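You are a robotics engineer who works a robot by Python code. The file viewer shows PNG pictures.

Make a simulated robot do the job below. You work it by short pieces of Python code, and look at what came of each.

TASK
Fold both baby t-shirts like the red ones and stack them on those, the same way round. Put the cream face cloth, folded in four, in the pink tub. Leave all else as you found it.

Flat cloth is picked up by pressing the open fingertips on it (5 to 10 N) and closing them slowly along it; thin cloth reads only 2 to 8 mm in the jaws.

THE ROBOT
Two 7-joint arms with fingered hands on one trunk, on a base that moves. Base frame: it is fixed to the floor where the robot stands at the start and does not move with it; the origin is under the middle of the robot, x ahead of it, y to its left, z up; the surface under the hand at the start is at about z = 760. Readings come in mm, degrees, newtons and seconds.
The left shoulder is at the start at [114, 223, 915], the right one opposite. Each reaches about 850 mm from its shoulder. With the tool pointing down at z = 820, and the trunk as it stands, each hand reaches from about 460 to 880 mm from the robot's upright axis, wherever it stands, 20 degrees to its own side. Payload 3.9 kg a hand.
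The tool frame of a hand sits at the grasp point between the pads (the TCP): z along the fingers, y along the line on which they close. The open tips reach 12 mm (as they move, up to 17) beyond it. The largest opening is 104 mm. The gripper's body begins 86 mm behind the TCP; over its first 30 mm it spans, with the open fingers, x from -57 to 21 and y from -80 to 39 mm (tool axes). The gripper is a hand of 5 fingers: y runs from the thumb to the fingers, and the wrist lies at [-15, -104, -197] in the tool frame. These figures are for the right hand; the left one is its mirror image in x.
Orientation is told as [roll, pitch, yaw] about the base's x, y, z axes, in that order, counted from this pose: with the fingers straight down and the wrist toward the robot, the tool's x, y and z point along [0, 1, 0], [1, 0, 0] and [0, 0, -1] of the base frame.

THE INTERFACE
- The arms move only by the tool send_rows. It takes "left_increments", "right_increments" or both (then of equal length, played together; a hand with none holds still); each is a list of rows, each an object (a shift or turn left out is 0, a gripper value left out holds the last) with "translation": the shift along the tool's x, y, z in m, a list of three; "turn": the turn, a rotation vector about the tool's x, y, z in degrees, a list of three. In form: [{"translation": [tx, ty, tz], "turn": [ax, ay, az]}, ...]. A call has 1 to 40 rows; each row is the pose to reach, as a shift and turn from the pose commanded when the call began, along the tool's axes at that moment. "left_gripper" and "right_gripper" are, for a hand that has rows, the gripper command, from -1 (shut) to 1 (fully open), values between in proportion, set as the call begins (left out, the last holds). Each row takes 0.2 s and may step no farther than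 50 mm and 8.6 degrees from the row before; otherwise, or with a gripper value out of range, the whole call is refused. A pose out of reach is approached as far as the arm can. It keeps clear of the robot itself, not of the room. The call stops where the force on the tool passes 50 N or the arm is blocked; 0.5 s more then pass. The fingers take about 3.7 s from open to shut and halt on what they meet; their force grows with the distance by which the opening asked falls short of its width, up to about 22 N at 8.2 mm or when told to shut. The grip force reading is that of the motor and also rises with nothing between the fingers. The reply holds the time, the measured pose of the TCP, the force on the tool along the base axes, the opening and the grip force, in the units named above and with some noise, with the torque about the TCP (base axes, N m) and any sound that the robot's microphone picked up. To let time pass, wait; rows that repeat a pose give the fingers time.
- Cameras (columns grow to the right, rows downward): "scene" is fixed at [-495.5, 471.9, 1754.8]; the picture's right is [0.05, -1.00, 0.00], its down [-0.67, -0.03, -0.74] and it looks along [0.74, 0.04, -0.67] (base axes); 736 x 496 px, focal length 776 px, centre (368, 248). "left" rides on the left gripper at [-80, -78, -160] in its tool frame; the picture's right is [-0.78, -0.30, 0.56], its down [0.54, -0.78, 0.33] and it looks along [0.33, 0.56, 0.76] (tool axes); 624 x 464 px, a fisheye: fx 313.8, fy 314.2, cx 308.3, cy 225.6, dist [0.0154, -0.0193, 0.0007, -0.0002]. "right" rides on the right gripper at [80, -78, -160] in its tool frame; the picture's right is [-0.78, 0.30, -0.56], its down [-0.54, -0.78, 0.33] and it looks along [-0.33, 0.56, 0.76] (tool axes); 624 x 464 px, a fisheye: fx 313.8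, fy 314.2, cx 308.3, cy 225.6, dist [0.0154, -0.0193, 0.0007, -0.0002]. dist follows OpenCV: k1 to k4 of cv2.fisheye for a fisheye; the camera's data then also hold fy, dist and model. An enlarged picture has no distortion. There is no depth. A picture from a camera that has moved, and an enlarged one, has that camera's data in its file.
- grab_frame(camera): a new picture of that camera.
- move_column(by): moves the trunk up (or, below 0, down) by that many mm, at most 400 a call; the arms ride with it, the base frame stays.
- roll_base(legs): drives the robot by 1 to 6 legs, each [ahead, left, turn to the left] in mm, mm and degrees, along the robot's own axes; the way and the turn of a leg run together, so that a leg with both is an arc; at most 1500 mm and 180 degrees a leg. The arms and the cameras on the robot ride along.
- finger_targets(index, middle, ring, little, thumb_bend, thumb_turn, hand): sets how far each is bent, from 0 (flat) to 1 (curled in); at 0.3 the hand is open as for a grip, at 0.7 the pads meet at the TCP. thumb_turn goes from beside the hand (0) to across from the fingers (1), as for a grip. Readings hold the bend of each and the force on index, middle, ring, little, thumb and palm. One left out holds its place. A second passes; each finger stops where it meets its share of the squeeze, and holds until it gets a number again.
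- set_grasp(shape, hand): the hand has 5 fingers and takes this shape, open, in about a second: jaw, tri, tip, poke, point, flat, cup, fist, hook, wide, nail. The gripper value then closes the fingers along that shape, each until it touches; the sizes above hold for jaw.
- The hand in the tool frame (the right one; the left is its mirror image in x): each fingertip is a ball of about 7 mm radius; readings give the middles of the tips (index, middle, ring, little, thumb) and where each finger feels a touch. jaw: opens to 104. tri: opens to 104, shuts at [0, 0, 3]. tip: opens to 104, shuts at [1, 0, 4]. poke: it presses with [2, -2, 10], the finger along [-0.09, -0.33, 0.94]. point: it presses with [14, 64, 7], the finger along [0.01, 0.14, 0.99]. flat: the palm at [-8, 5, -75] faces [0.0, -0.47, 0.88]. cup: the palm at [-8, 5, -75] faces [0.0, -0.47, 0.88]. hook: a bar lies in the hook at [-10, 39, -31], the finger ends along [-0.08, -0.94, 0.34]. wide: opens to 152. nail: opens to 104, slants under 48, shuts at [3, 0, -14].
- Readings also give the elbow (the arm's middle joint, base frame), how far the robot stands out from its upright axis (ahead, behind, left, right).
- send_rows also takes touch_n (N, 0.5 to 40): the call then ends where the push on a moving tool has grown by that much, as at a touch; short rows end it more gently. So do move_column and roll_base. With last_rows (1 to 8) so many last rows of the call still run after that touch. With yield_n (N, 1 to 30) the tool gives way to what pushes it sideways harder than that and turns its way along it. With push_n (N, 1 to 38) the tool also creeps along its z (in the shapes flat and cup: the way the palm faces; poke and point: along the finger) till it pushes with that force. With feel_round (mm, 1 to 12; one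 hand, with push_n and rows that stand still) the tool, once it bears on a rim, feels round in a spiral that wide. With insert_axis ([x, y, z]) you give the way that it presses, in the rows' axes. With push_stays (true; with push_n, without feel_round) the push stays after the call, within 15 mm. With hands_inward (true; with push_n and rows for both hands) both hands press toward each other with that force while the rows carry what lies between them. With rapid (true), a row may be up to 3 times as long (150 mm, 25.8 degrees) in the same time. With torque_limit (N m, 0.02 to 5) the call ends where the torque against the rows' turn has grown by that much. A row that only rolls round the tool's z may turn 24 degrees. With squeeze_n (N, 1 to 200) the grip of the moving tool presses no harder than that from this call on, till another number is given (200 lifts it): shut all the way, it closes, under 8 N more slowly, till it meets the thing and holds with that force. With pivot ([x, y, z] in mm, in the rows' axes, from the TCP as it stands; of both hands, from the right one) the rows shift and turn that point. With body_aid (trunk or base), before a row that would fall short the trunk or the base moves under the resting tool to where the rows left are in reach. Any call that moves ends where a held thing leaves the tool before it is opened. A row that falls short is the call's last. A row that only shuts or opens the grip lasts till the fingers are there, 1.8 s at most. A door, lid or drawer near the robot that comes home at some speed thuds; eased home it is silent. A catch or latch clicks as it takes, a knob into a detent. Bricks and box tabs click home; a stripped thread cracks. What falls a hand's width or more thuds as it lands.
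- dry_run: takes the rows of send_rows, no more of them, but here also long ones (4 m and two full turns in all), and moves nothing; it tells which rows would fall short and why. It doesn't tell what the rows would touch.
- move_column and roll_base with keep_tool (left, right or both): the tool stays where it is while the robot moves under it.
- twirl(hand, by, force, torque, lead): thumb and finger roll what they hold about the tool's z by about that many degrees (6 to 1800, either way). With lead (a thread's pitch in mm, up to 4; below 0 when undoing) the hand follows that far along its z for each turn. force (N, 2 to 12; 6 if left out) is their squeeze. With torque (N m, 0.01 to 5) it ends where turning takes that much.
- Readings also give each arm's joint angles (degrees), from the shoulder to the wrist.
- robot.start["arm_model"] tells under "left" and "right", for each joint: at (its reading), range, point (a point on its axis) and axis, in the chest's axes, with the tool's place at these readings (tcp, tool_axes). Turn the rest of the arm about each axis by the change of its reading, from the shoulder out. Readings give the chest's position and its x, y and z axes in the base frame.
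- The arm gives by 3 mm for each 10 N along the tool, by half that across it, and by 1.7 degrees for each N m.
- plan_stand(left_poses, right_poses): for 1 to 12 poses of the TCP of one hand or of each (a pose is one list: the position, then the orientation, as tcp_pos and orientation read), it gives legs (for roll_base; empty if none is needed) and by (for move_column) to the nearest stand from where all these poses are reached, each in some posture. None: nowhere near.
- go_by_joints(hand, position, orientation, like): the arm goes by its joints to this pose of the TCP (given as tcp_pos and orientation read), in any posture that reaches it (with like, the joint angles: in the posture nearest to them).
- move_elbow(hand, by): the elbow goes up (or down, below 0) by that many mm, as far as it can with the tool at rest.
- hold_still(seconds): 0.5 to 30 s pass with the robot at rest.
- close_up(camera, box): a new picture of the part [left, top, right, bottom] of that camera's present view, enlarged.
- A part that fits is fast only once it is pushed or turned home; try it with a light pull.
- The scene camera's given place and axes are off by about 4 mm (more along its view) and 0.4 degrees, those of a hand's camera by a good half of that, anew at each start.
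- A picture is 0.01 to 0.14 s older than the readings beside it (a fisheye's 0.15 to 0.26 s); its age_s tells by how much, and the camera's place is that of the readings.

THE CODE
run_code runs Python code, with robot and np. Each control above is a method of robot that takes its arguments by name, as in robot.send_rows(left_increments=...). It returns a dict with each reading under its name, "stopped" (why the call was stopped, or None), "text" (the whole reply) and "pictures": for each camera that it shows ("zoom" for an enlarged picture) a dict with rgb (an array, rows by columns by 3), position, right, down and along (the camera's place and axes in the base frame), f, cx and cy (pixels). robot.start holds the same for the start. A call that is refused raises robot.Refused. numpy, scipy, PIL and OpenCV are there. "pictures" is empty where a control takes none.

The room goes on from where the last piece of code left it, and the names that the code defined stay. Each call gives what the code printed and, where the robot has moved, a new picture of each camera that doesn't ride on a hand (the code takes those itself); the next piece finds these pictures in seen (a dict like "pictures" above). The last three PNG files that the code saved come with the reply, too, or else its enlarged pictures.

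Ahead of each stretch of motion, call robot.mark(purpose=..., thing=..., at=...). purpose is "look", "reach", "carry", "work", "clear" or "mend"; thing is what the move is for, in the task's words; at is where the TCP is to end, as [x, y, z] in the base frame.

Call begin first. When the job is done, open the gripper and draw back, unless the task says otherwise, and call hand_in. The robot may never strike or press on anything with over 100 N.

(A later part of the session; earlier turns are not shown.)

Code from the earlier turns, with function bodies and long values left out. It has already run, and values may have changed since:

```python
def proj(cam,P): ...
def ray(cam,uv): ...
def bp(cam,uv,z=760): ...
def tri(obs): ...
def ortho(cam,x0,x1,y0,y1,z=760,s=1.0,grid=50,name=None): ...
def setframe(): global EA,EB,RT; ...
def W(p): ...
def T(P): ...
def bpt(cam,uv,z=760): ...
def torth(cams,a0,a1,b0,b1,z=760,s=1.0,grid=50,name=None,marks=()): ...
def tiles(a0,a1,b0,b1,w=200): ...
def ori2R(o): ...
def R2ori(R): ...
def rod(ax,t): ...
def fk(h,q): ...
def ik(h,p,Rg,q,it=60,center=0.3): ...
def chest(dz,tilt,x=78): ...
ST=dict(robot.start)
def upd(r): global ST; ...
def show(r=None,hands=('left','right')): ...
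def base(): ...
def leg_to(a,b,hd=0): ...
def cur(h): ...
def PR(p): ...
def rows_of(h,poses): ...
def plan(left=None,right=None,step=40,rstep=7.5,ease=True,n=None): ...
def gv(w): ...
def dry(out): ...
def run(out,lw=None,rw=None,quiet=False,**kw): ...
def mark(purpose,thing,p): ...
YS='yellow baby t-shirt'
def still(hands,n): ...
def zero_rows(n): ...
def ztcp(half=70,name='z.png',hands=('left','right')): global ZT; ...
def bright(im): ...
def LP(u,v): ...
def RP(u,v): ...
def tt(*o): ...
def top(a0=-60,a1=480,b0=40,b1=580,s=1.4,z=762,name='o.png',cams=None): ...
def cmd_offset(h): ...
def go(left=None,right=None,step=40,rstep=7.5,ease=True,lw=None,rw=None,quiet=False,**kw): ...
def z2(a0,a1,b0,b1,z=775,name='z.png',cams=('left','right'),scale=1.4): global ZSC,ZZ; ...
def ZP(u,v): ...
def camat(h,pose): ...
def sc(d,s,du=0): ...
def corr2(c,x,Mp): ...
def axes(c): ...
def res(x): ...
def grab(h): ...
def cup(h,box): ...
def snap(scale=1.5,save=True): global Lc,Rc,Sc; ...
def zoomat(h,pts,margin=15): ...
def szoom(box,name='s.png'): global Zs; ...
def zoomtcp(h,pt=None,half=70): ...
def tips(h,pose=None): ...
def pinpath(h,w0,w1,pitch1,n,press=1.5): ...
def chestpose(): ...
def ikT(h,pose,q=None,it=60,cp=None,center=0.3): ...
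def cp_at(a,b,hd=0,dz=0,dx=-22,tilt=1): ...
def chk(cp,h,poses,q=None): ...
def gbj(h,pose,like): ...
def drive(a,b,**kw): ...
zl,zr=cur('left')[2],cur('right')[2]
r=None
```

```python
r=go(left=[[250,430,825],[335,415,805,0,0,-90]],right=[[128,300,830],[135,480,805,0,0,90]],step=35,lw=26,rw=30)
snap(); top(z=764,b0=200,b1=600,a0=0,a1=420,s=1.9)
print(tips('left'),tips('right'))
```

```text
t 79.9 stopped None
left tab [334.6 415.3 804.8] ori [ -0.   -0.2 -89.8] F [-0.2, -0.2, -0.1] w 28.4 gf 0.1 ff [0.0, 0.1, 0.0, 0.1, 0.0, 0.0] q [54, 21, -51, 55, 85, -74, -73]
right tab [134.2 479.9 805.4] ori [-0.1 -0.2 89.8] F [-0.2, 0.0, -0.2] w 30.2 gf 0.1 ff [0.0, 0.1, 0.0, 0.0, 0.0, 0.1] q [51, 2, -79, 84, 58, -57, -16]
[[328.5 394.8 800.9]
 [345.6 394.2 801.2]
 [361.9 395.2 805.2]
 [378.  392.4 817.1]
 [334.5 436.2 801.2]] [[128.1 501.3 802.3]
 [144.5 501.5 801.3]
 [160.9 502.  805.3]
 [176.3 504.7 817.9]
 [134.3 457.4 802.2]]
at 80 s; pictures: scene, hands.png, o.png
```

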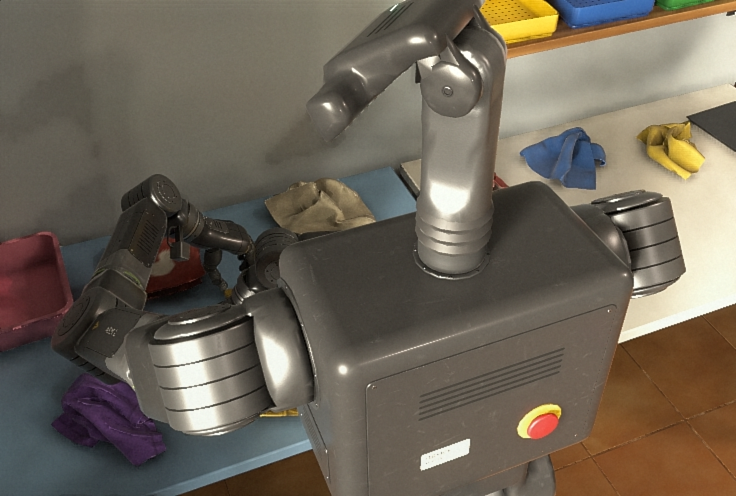

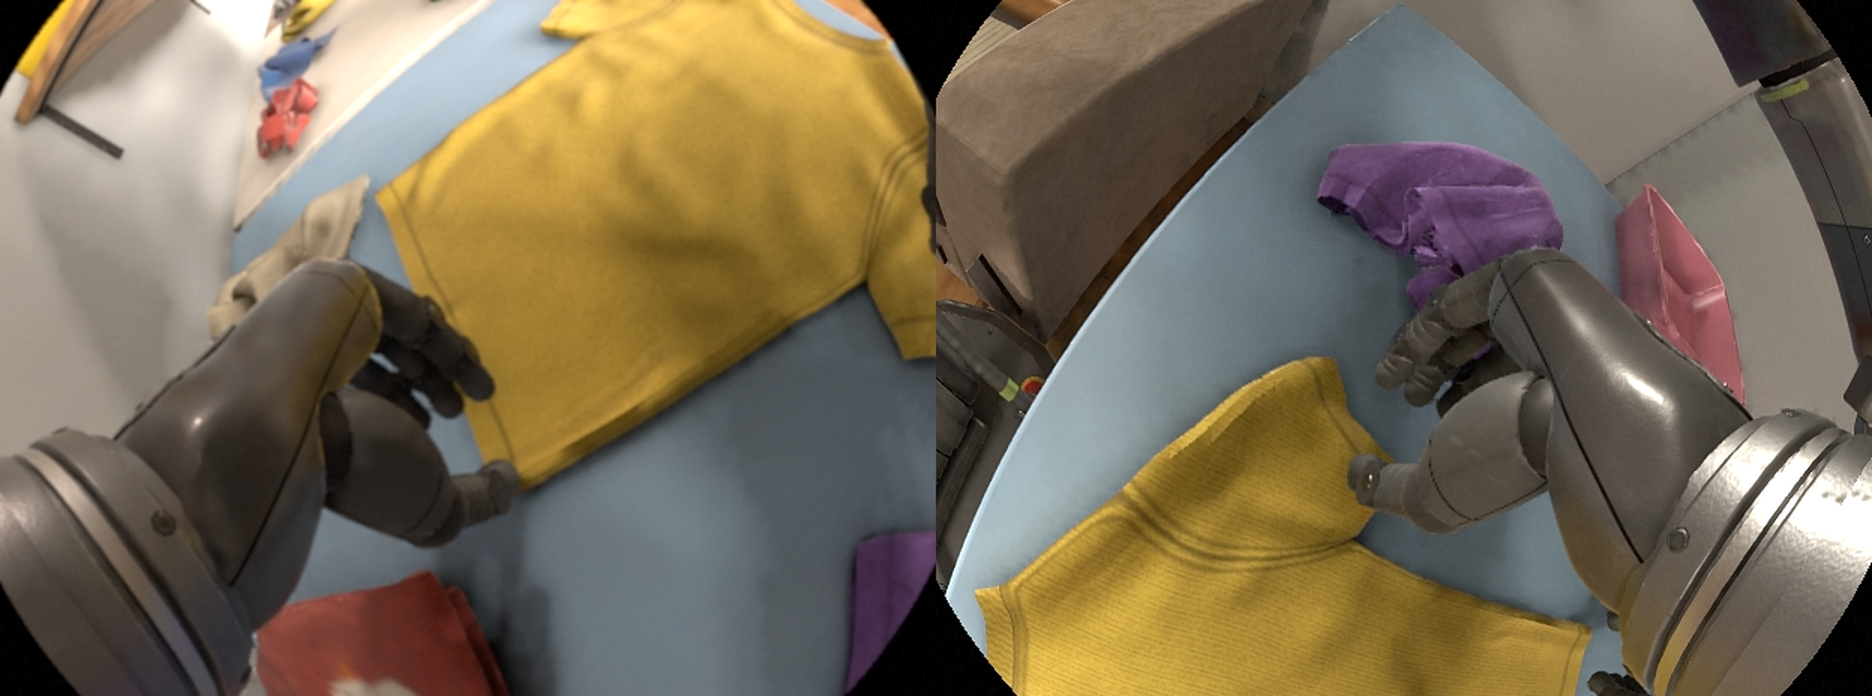

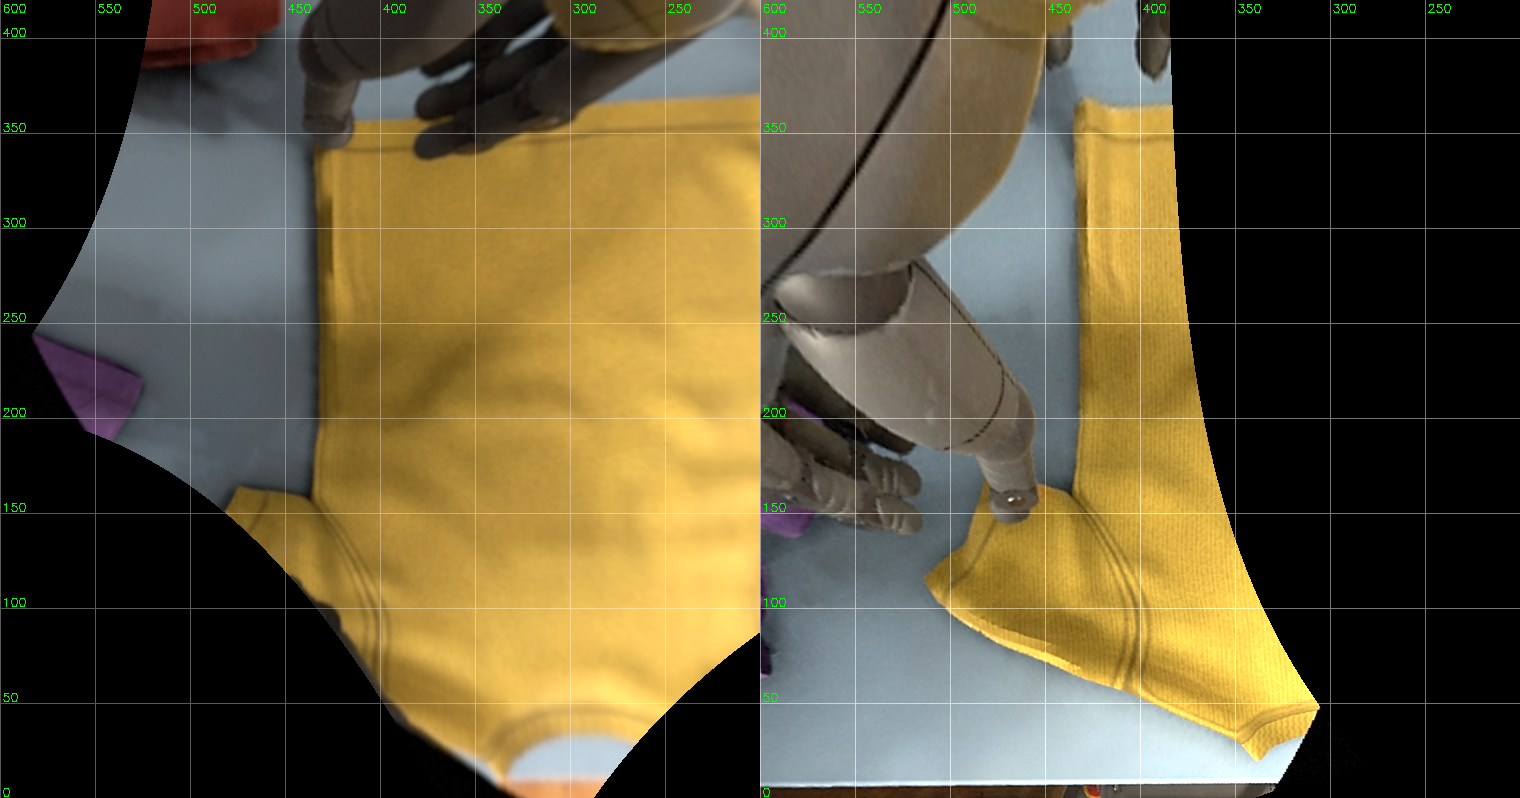

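```python
def press(hands,F=6,n=4):
    r=robot.send_rows(**{h+'_increments':zero_rows(n) for h in hands},push_n=F); upd(r); return r
def pinch(shift,F=6,n=5,extra=3,**kw):
    # shift: {hand:(da,db)} the TCP's way while the fingers close
    k={}
    for h,d in shift.items():
        c=cur(h); poses=[c+np.r_[np.array(d)*min(1,i/n),0,0,0,0] for i in range(1,n+extra+1)]
        k[h+'_increments']=rows_of(h,poses); k[h+'_gripper']=-1
    r=robot.send_rows(**k,push_n=F,**kw); show(r,tuple(shift)); return r
mark('reach',YS,[325,416,773])
r=go(left=[[325,416,776]],right=[[124,480,776]],step=15)
press(('left','right')); show()
mark('work',YS,[325,398,773])
pinch({'left':(0,-18),'right':(0,-9)})
ztcp(half=80); snap()
```

```text
t 80.9 stopped None
left tab [324.9 416.  775.8] ori [ -0.1  -0.2 -89.8] F [0.0, -0.2, 0.0] w 28.4 gf 0.1 ff [0.0, 0.0, 0.1, 0.1, 0.1, 0.0] q [51, 21, -51, 54, 84, -72, -75]
right tab [123.7 479.3 775.2] ori [-0.1 -0.1 89.8] F [0.1, 0.2, 0.0] w 30.2 gf 0.2 ff [0.0, 0.1, 0.0, 0.1, 0.0, 0.1] q [48, 2, -81, 82, 56, -54, -17]
t 82.3 stopped None
left tab [325.  414.4 772.7] ori [  0.1  -0.5 -89.9] F [0.0, -1.5, 5.5] w 22.7 gf 1.6 ff [0.0, 0.0, 0.0, 0.0, 0.0, 0.0] q [51, 21, -51, 53, 84, -71, -76]
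right tab [123.7 480.  772.8] ori [-0.1 -0.3 89.8] F [0.2, -0.8, 4.7] w 31.0 gf 0.1 ff [0.0, 0.0, 0.1, 0.0, 0.0, 0.0] q [48, 1, -81, 81, 57, -54, -17]
t 84.4 stopped None
left tab [325.3 397.9 772.3] ori [  0.1  -0.3 -89.8] F [0.0, 0.9, 6.0] w 2.9 gf 21.8 ff [0.0, 0.1, 0.0, 0.0, 0.0, 0.1] q [51, 19, -51, 53, 83, -71, -75]
right tab [123.2 471.2 773.2] ori [-0.1 -0.3 89.8] F [0.3, -0.8, 7.2] w 0.0 gf 22.1 ff [0.0, 0.1, 0.0, 0.1, 0.1, 0.1] q [48, 3, -81, 82, 57, -54, -17]
at 85 s; pictures: scene, z.png, hands.png
```

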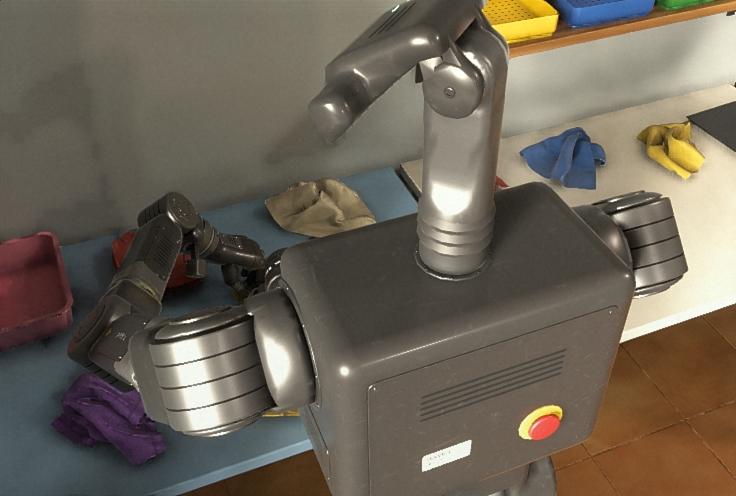

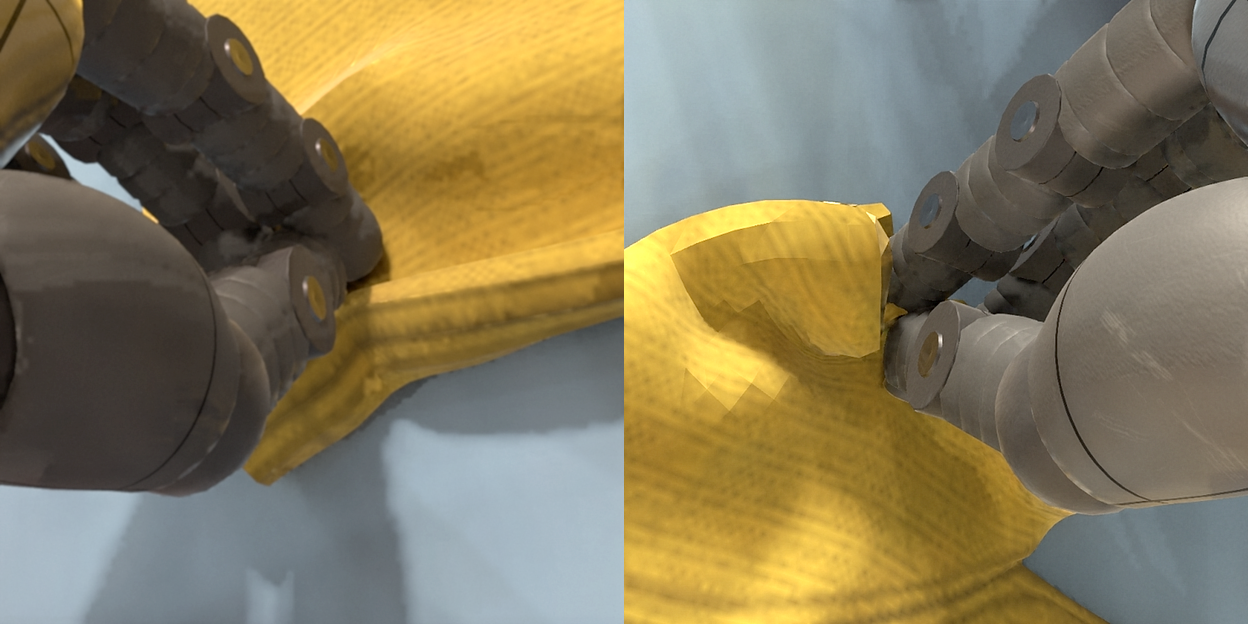

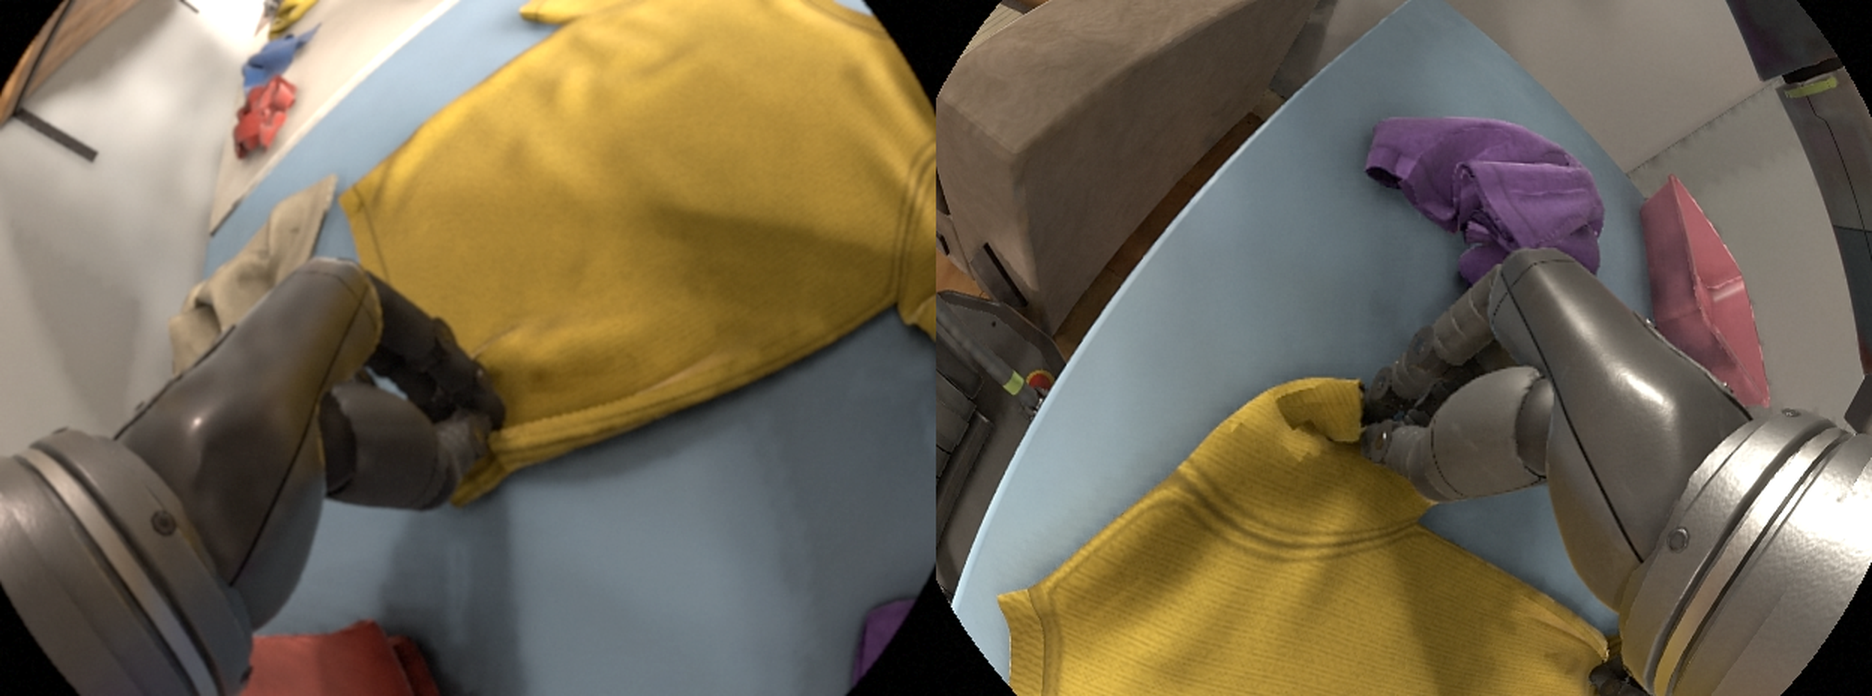

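```python
def arc(p0,p1,h,t0,t1,n):
    out=[]
    for t in np.linspace(t0,t1,n+1)[1:]:
        s=(1-np.cos(np.pi*t))/2; p=np.array(p0,float)*(1-s)+np.array(p1,float)*s; p[2]+=h*np.sin(np.pi*t); out.append(p.tolist())
    return out
AL=([325,398,774],[323,333,786],30); AR=([123,471,774],[117,296,786],72)
mark('work',YS,[323,333,786])
r=go(left=arc(*AL,0,0.5,4),right=arc(*AR,0,0.5,4),step=20)
snap()
```

```text
t 85.7 stopped stopped in row 3 (left hand): the held thing left the tool; the commanded pose is now the measured one
left tab [323.7 396.4 781.2] ori [ -0.   -0.1 -89.8] F [-0.1, -0.3, -0.2] w 0.0 gf 22.5 ff [0.0, 0.0, 0.0, 0.1, 0.1, 0.0] q [51, 20, -51, 56, 83, -71, -72]
right tab [124.1 465.2 794.9] ori [-0.2 -0.2 89.8] F [0.0, 0.1, -0.2] w 0.0 gf 21.9 ff [0.0, 0.0, 0.0, 0.0, 0.0, 0.0] q [49, 4, -80, 87, 57, -56, -15]
at 86 s; pictures: scene, hands.png
```

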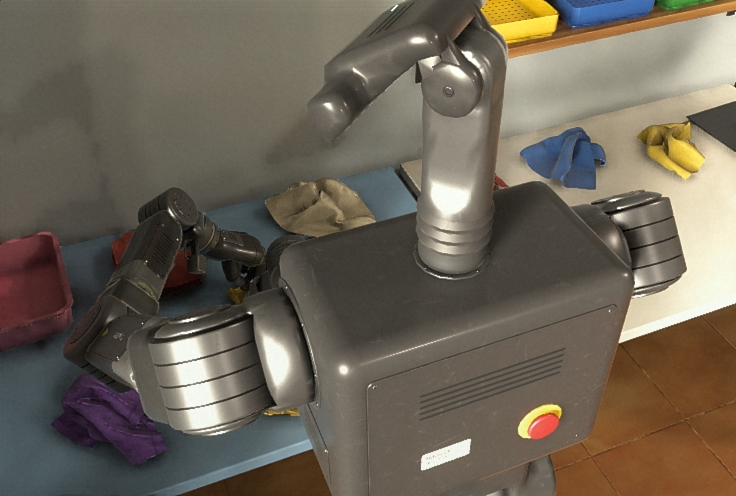

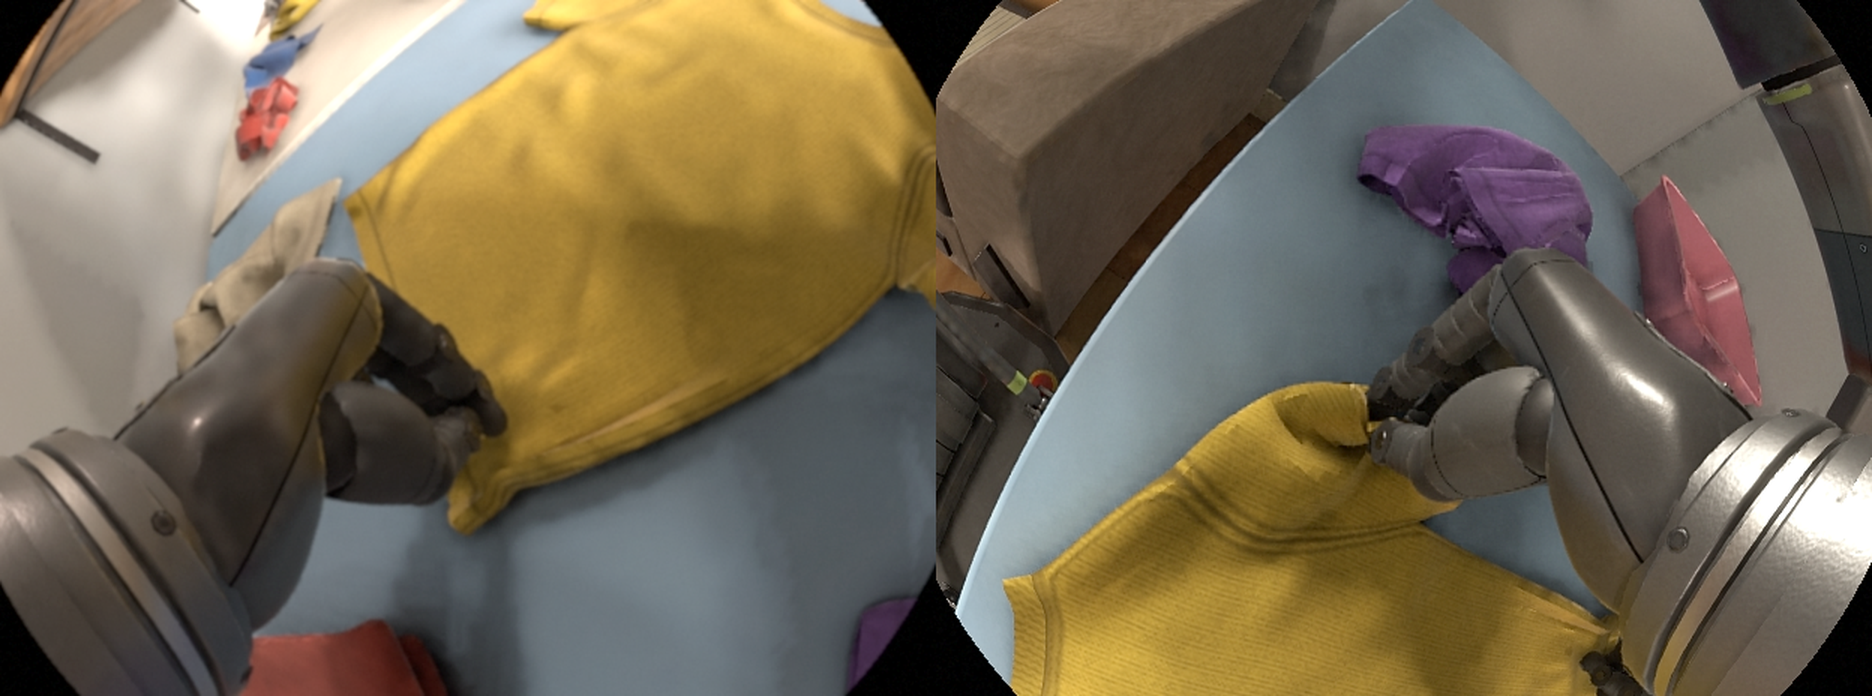

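```python
print(ST['left_fingertips'],ST['left_bend']); print(ST['right_fingertips'],ST['right_bend'])
ztcp(half=80); top(z=764,b0=200,b1=600,a0=0,a1=420,s=1.9)
```

```text
[[-5.5, 2.9, 2.0], [11.8, 6.0, 3.0], [27.6, 1.8, 0.0], [42.7, 3.9, -12.2], [1.5, 6.9, -2.7]] [0.72, 0.71, 0.71, 0.71, 0.78, 1.0]
[[7.3, 3.2, 3.8], [-13.5, 1.0, 3.7], [-26.6, -0.1, -0.3], [-42.7, 1.3, -11.8], [-1.5, -8.3, 3.2]] [0.7, 0.71, 0.72, 0.72, 0.7, 1.0]
at 86 s; pictures: z.png, o.png
```

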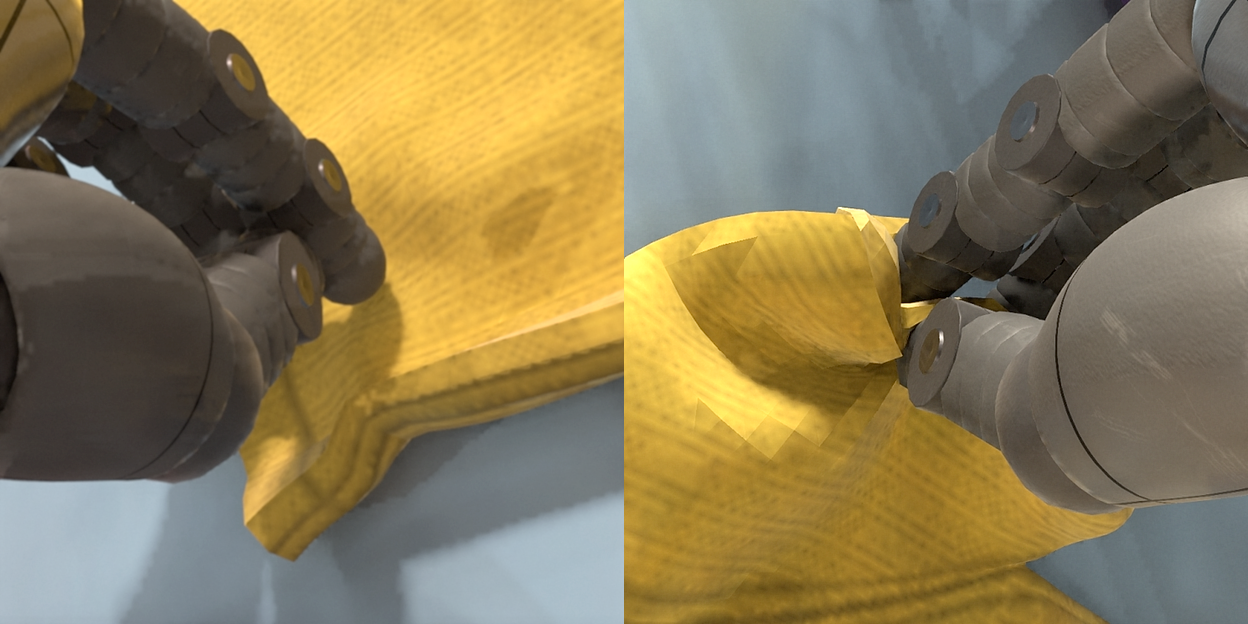

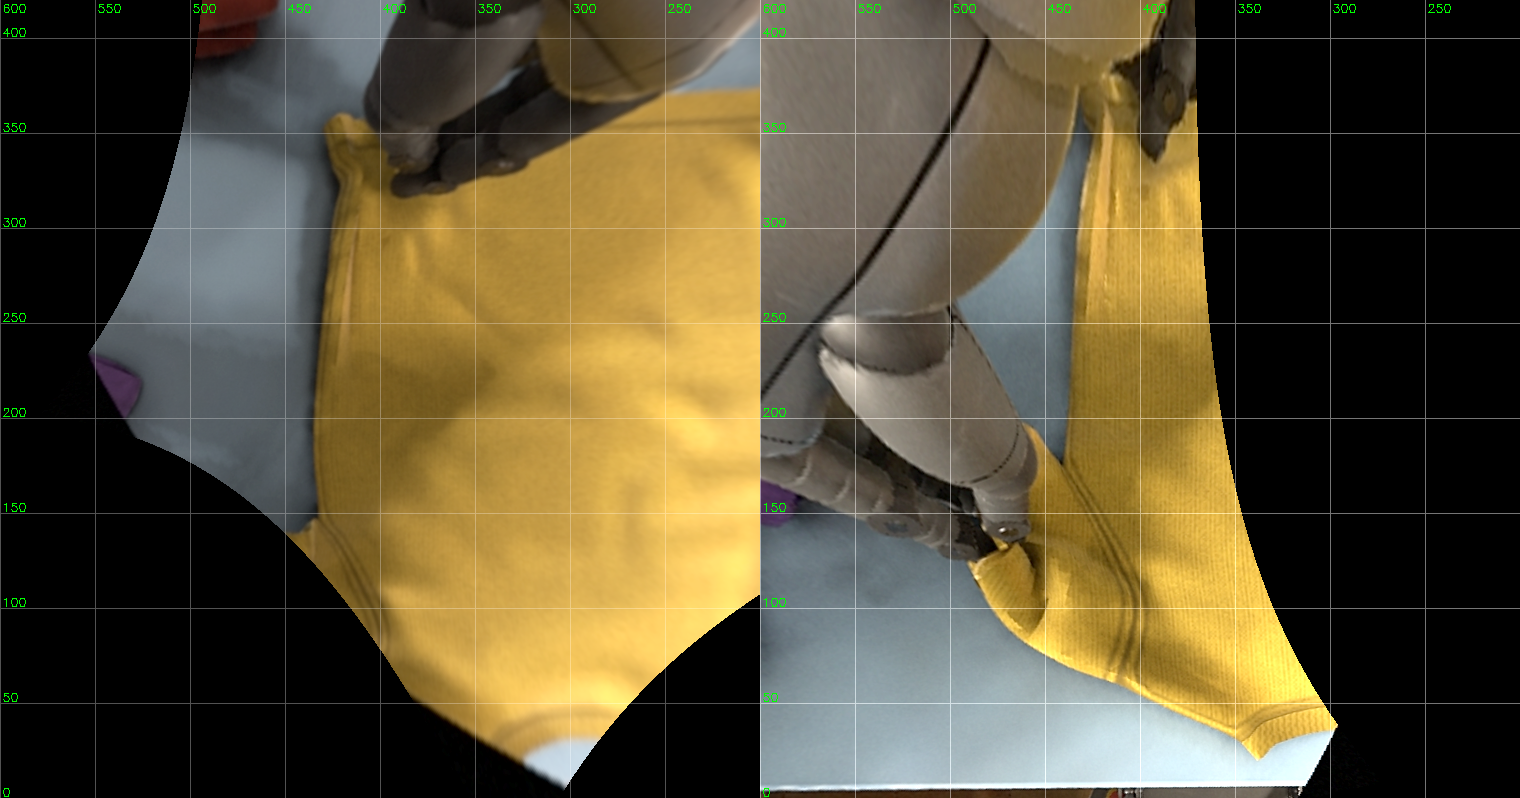

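```python
mark('mend',YS,[322,415,774])
r=go(left=[[323,404,792],[322,417,790],[322,417,776]],step=6,lw=44)
print(tips('left'))
press(('left',),F=4,n=3); show(hands=('left',)); print(tips('left'))
ztcp(half=80,hands=('left',))
```

```text
t 88.2 stopped None
left tab [322.  417.1 775.7] ori [ -0.1  -0.2 -89.8] F [0.3, -0.3, -0.1] w 42.8 gf 0.1 ff [0.1, 0.0, 0.0, 0.1, 0.1, 0.1] q [51, 21, -50, 56, 83, -72, -75]
[[316.  388.7 771.4]
 [333.3 388.8 771.5]
 [349.7 388.2 775.9]
 [364.9 385.6 787.7]
 [323.2 446.7 772.7]]
t 89.3 stopped None
left tab [322.6 416.5 773.1] ori [  0.   -0.5 -89.8] F [-0.3, -0.3, 3.9] w 43.2 gf 0.1 ff [0.1, 0.0, 0.0, 0.0, 0.1, 0.0] q [50, 21, -50, 55, 84, -72, -75]
[[316.6 388.1 768.9]
 [333.9 388.1 769. ]
 [350.3 387.6 773.5]
 [365.5 385.1 785.4]
 [323.8 446.1 769.9]]
at 89 s; pictures: scene, z.png
```

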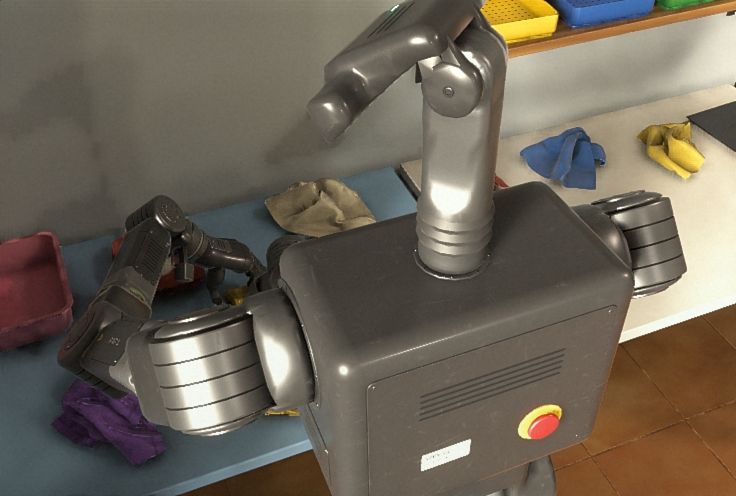

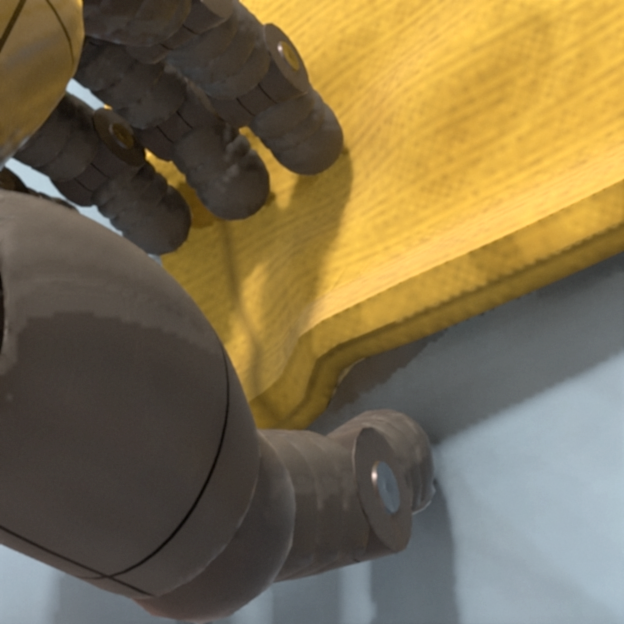

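```python
pinch({'left':(0,-22)},F=4,n=8,extra=2,squeeze_n=12)
print(ST['left_fingertips'])
ztcp(half=80,hands=('left',))
```

```text
t 91.9 stopped None
left tab [322.5 394.5 773.6] ori [  0.1  -0.3 -89.8] F [0.0, 0.3, 3.6] w 0.0 gf 11.9 ff [0.0, 0.1, 0.0, 0.1, 0.0, 0.1] q [51, 19, -51, 55, 82, -71, -73]
[[-7.1, 2.0, 3.5], [10.8, 3.2, 4.2], [27.8, -1.0, 0.2], [42.6, 2.0, -12.2], [0.1, -10.7, 3.6]]
at 92 s; pictures: scene, z.png
```

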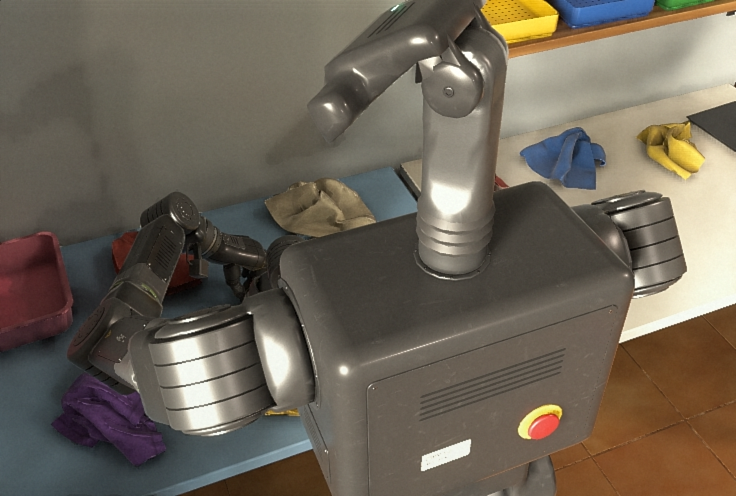

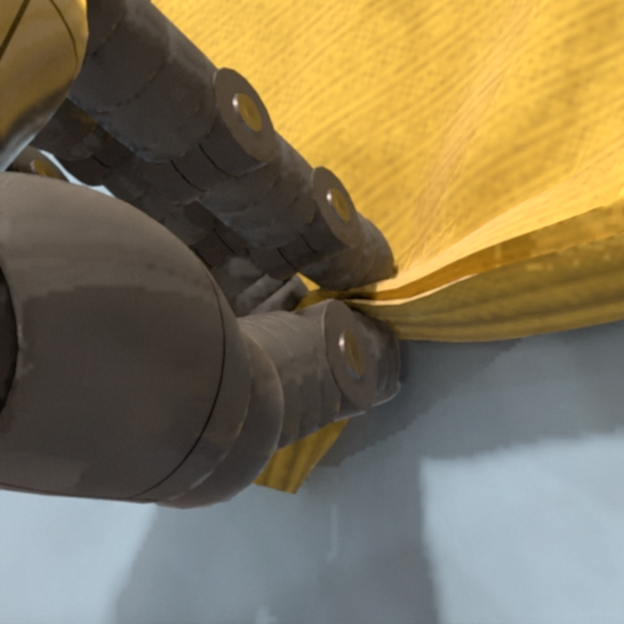

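```python
AL=([322.5,394.5,774],[321,333,786],27)
mark('work',YS,[321,333,786])
r=go(left=arc(*AL,0.0,0.6,4),right=arc(*AR,0.1,0.6,4),step=20)
snap()
```

```text
t 95.2 stopped None
left tab [321.  354.  805.3] ori [ -0.   -0.1 -89.8] F [0.0, -0.1, 0.1] w 0.0 gf 11.3 ff [0.0, 0.0, 0.0, 0.1, 0.1, 0.0] q [53, 17, -52, 60, 80, -72, -65]
right tab [119.  356.4 850.3] ori [-0.1 -0.2 89.8] F [-0.1, 0.1, -0.3] w 0.0 gf 21.3 ff [0.1, 0.0, 0.0, 0.0, 0.1, 0.1] q [51, 23, -74, 108, 63, -62, -14]
at 96 s; pictures: scene, hands.png
```

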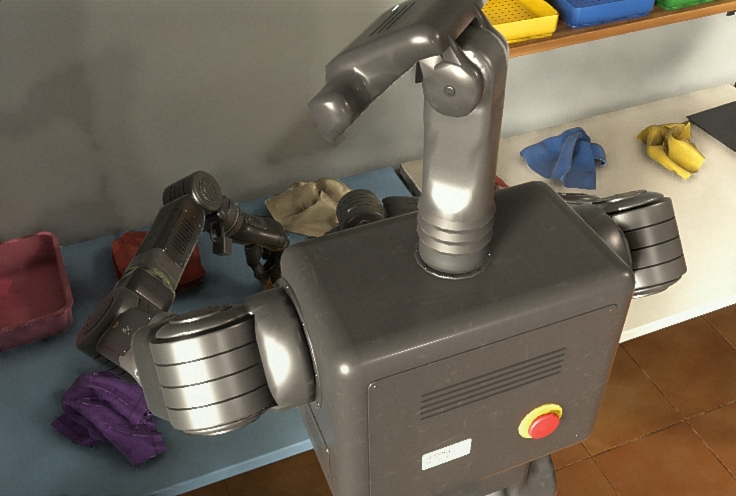

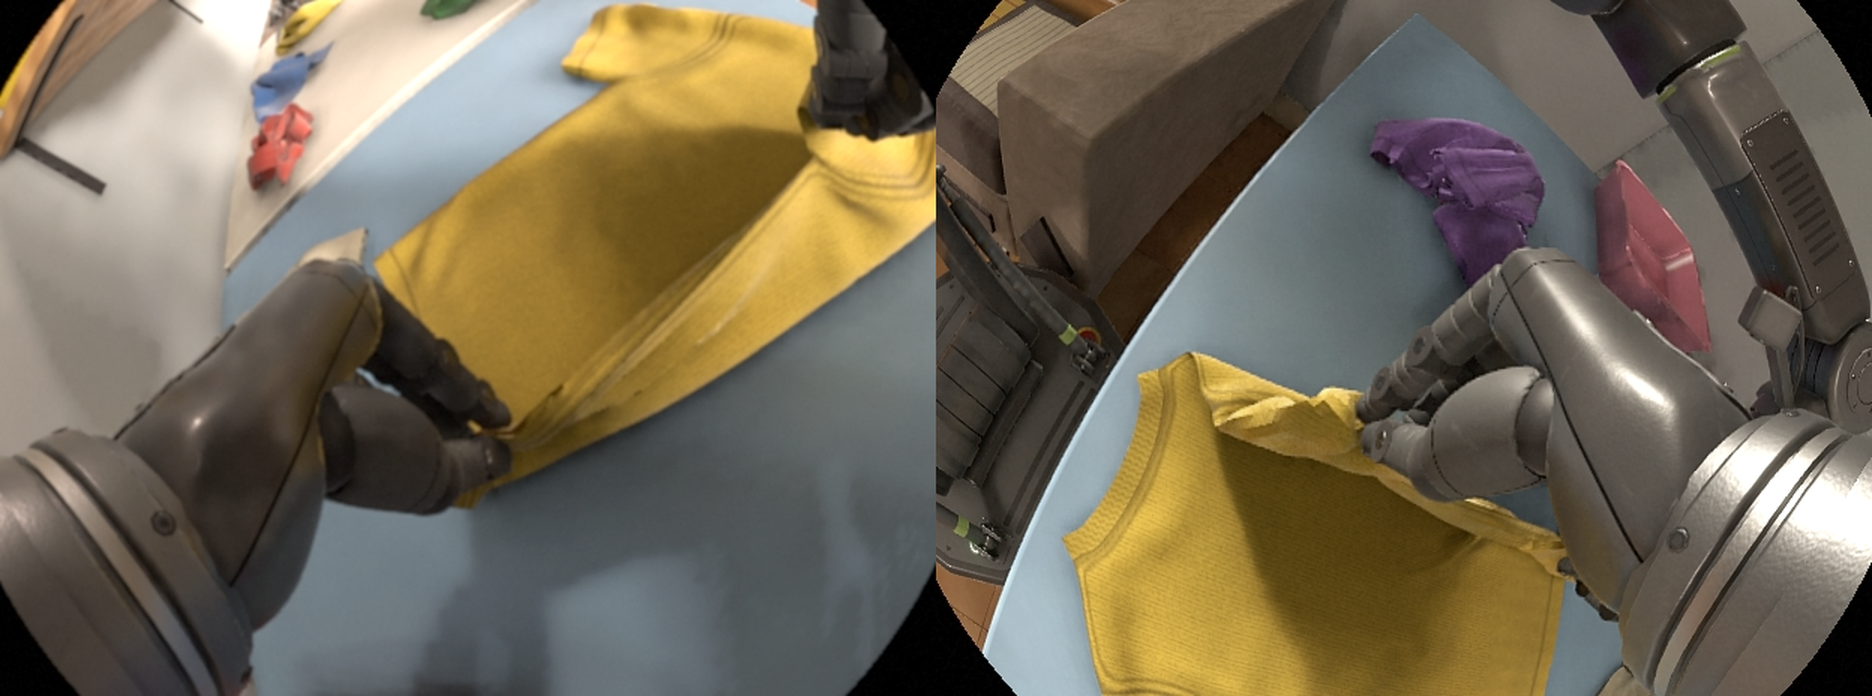

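```python
r=go(left=arc(*AL,0.6,1,3),right=arc(*AR,0.6,1,3),step=18)
snap(); top(z=768,b0=50,b1=450,a0=0,a1=420,s=1.9)
```

```text
t 97.5 stopped None
left tab [321.  332.9 785.9] ori [ -0.   -0.1 -89.8] F [-0.3, -0.5, 0.4] w 0.0 gf 12.0 ff [0.1, 0.0, 0.0, 0.1, 0.0, 0.0] q [52, 13, -52, 55, 78, -70, -67]
right tab [117.4 295.9 785.9] ori [ 0.  -0.2 89.8] F [-0.1, 0.0, 0.2] w 0.0 gf 21.8 ff [0.0, 0.0, 0.0, 0.0, 0.0, 0.0] q [44, 32, -75, 106, 65, -54, -26]
at 98 s; pictures: scene, hands.png, o.png
```

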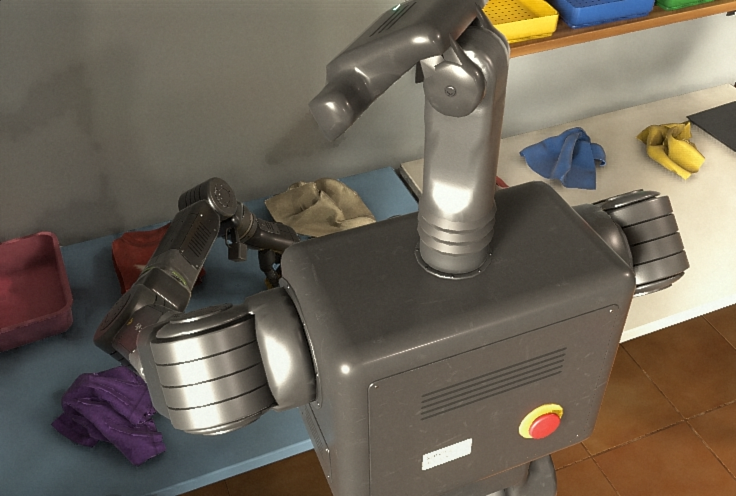

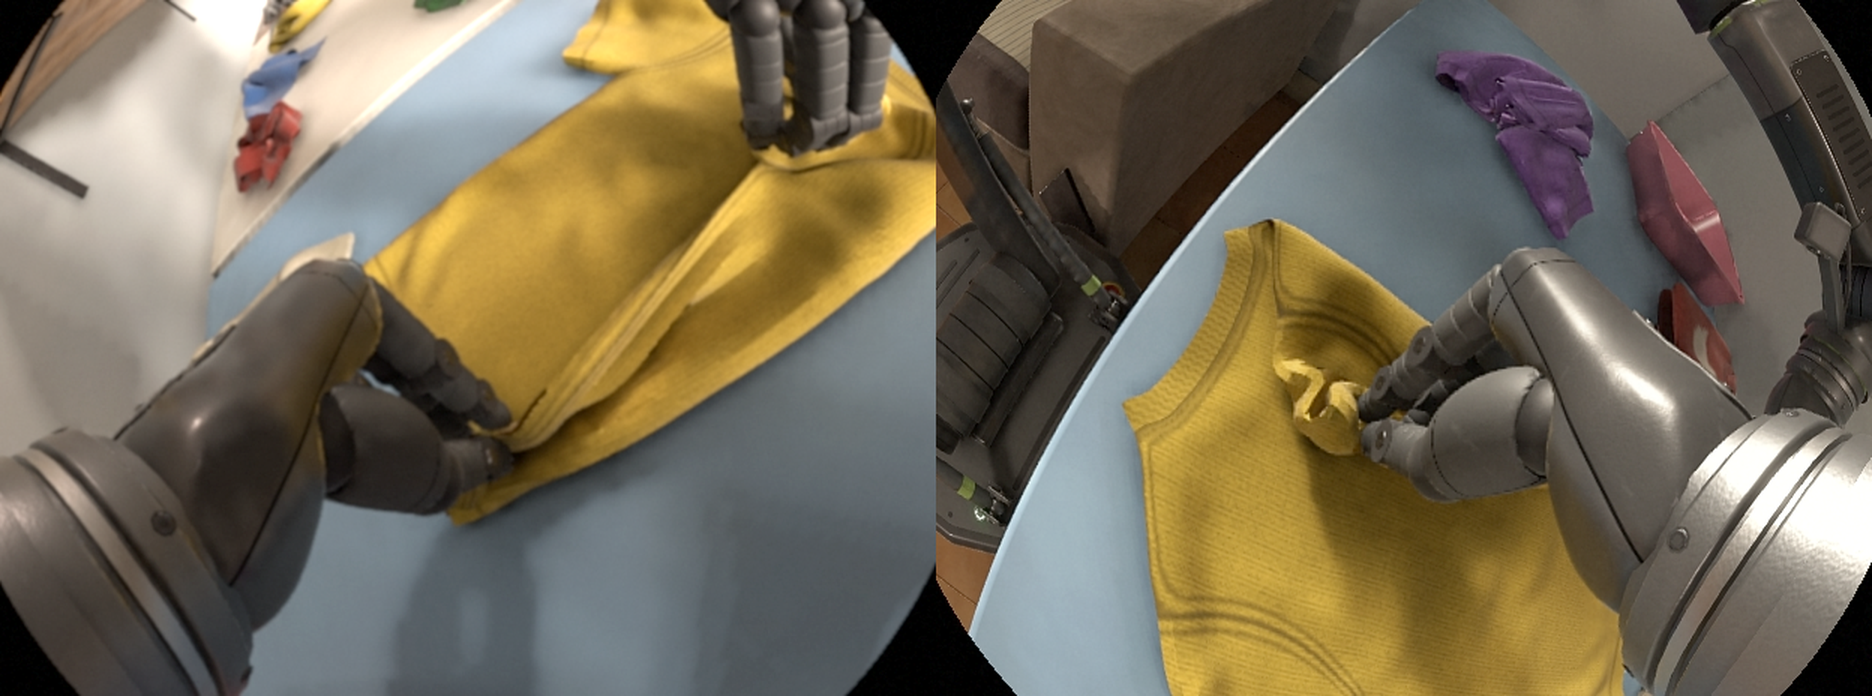

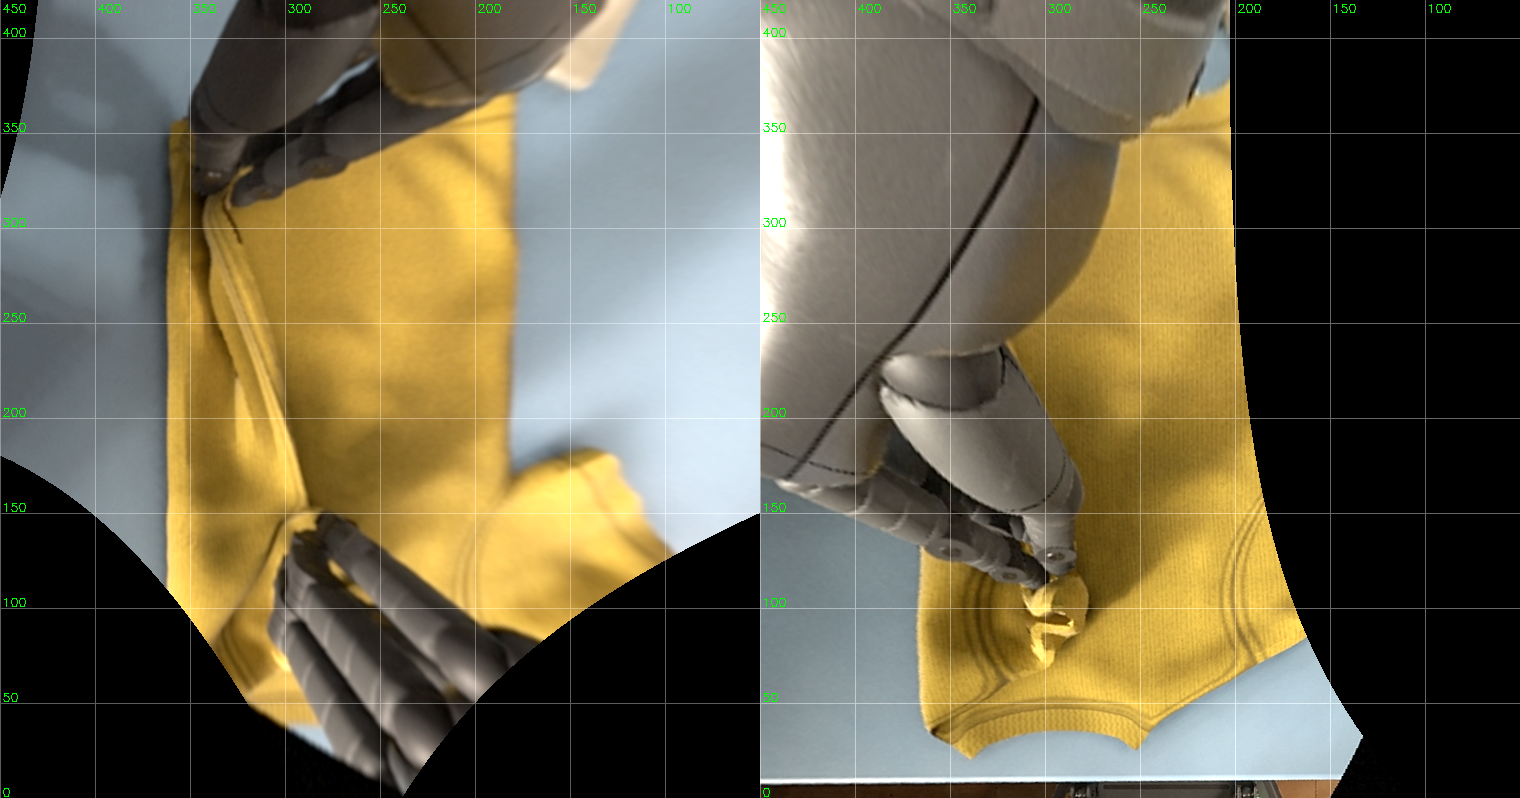

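```python
mark('clear',YS,[321,290,792])
r=go(left=[[321,318,789],[321,288,788]],right=[[117,272,789],[117,240,788]],step=8,lw=40,rw=40,ease=False)
mark('reach',YS,[150,250,860])
r=go(left=[[318,280,820],[290,300,870]],right=[[117,230,820],[125,190,870]],step=25)
snap(); top(z=768,b0=50,b1=450,a0=0,a1=420,s=1.9)
```

```text
t 100.2 stopped None
left tab [321.5 287.6 787.9] ori [ -0.   -0.1 -89.8] F [0.0, 0.0, -0.1] w 38.2 gf 0.1 ff [0.0, 0.1, 0.0, 0.1, 0.0, 0.1] q [53, 8, -53, 52, 76, -68, -64]
right tab [116.5 240.  787.6] ori [ 0.  -0.2 89.8] F [-0.2, 0.2, -0.1] w 40.3 gf 0.1 ff [0.0, 0.0, 0.0, 0.0, 0.0, 0.0] q [43, 41, -74, 110, 70, -53, -32]
t 102.2 stopped None
left tab [289.3 300.1 870.5] ori [ -0.   -0.1 -89.8] F [-0.1, -0.2, 0.1] w 38.2 gf 0.0 ff [0.1, 0.1, 0.0, 0.1, 0.0, 0.0] q [54, 17, -53, 75, 77, -75, -49]
right tab [124.9 189.9 870.5] ori [ 0.  -0.2 89.8] F [-0.3, -0.1, -0.2] w 40.3 gf 0.0 ff [0.1, 0.0, 0.0, 0.1, 0.0, 0.0] q [50, 52, -68, 118, 83, -59, -33]
at 102 s; pictures: scene, hands.png, o.png
```

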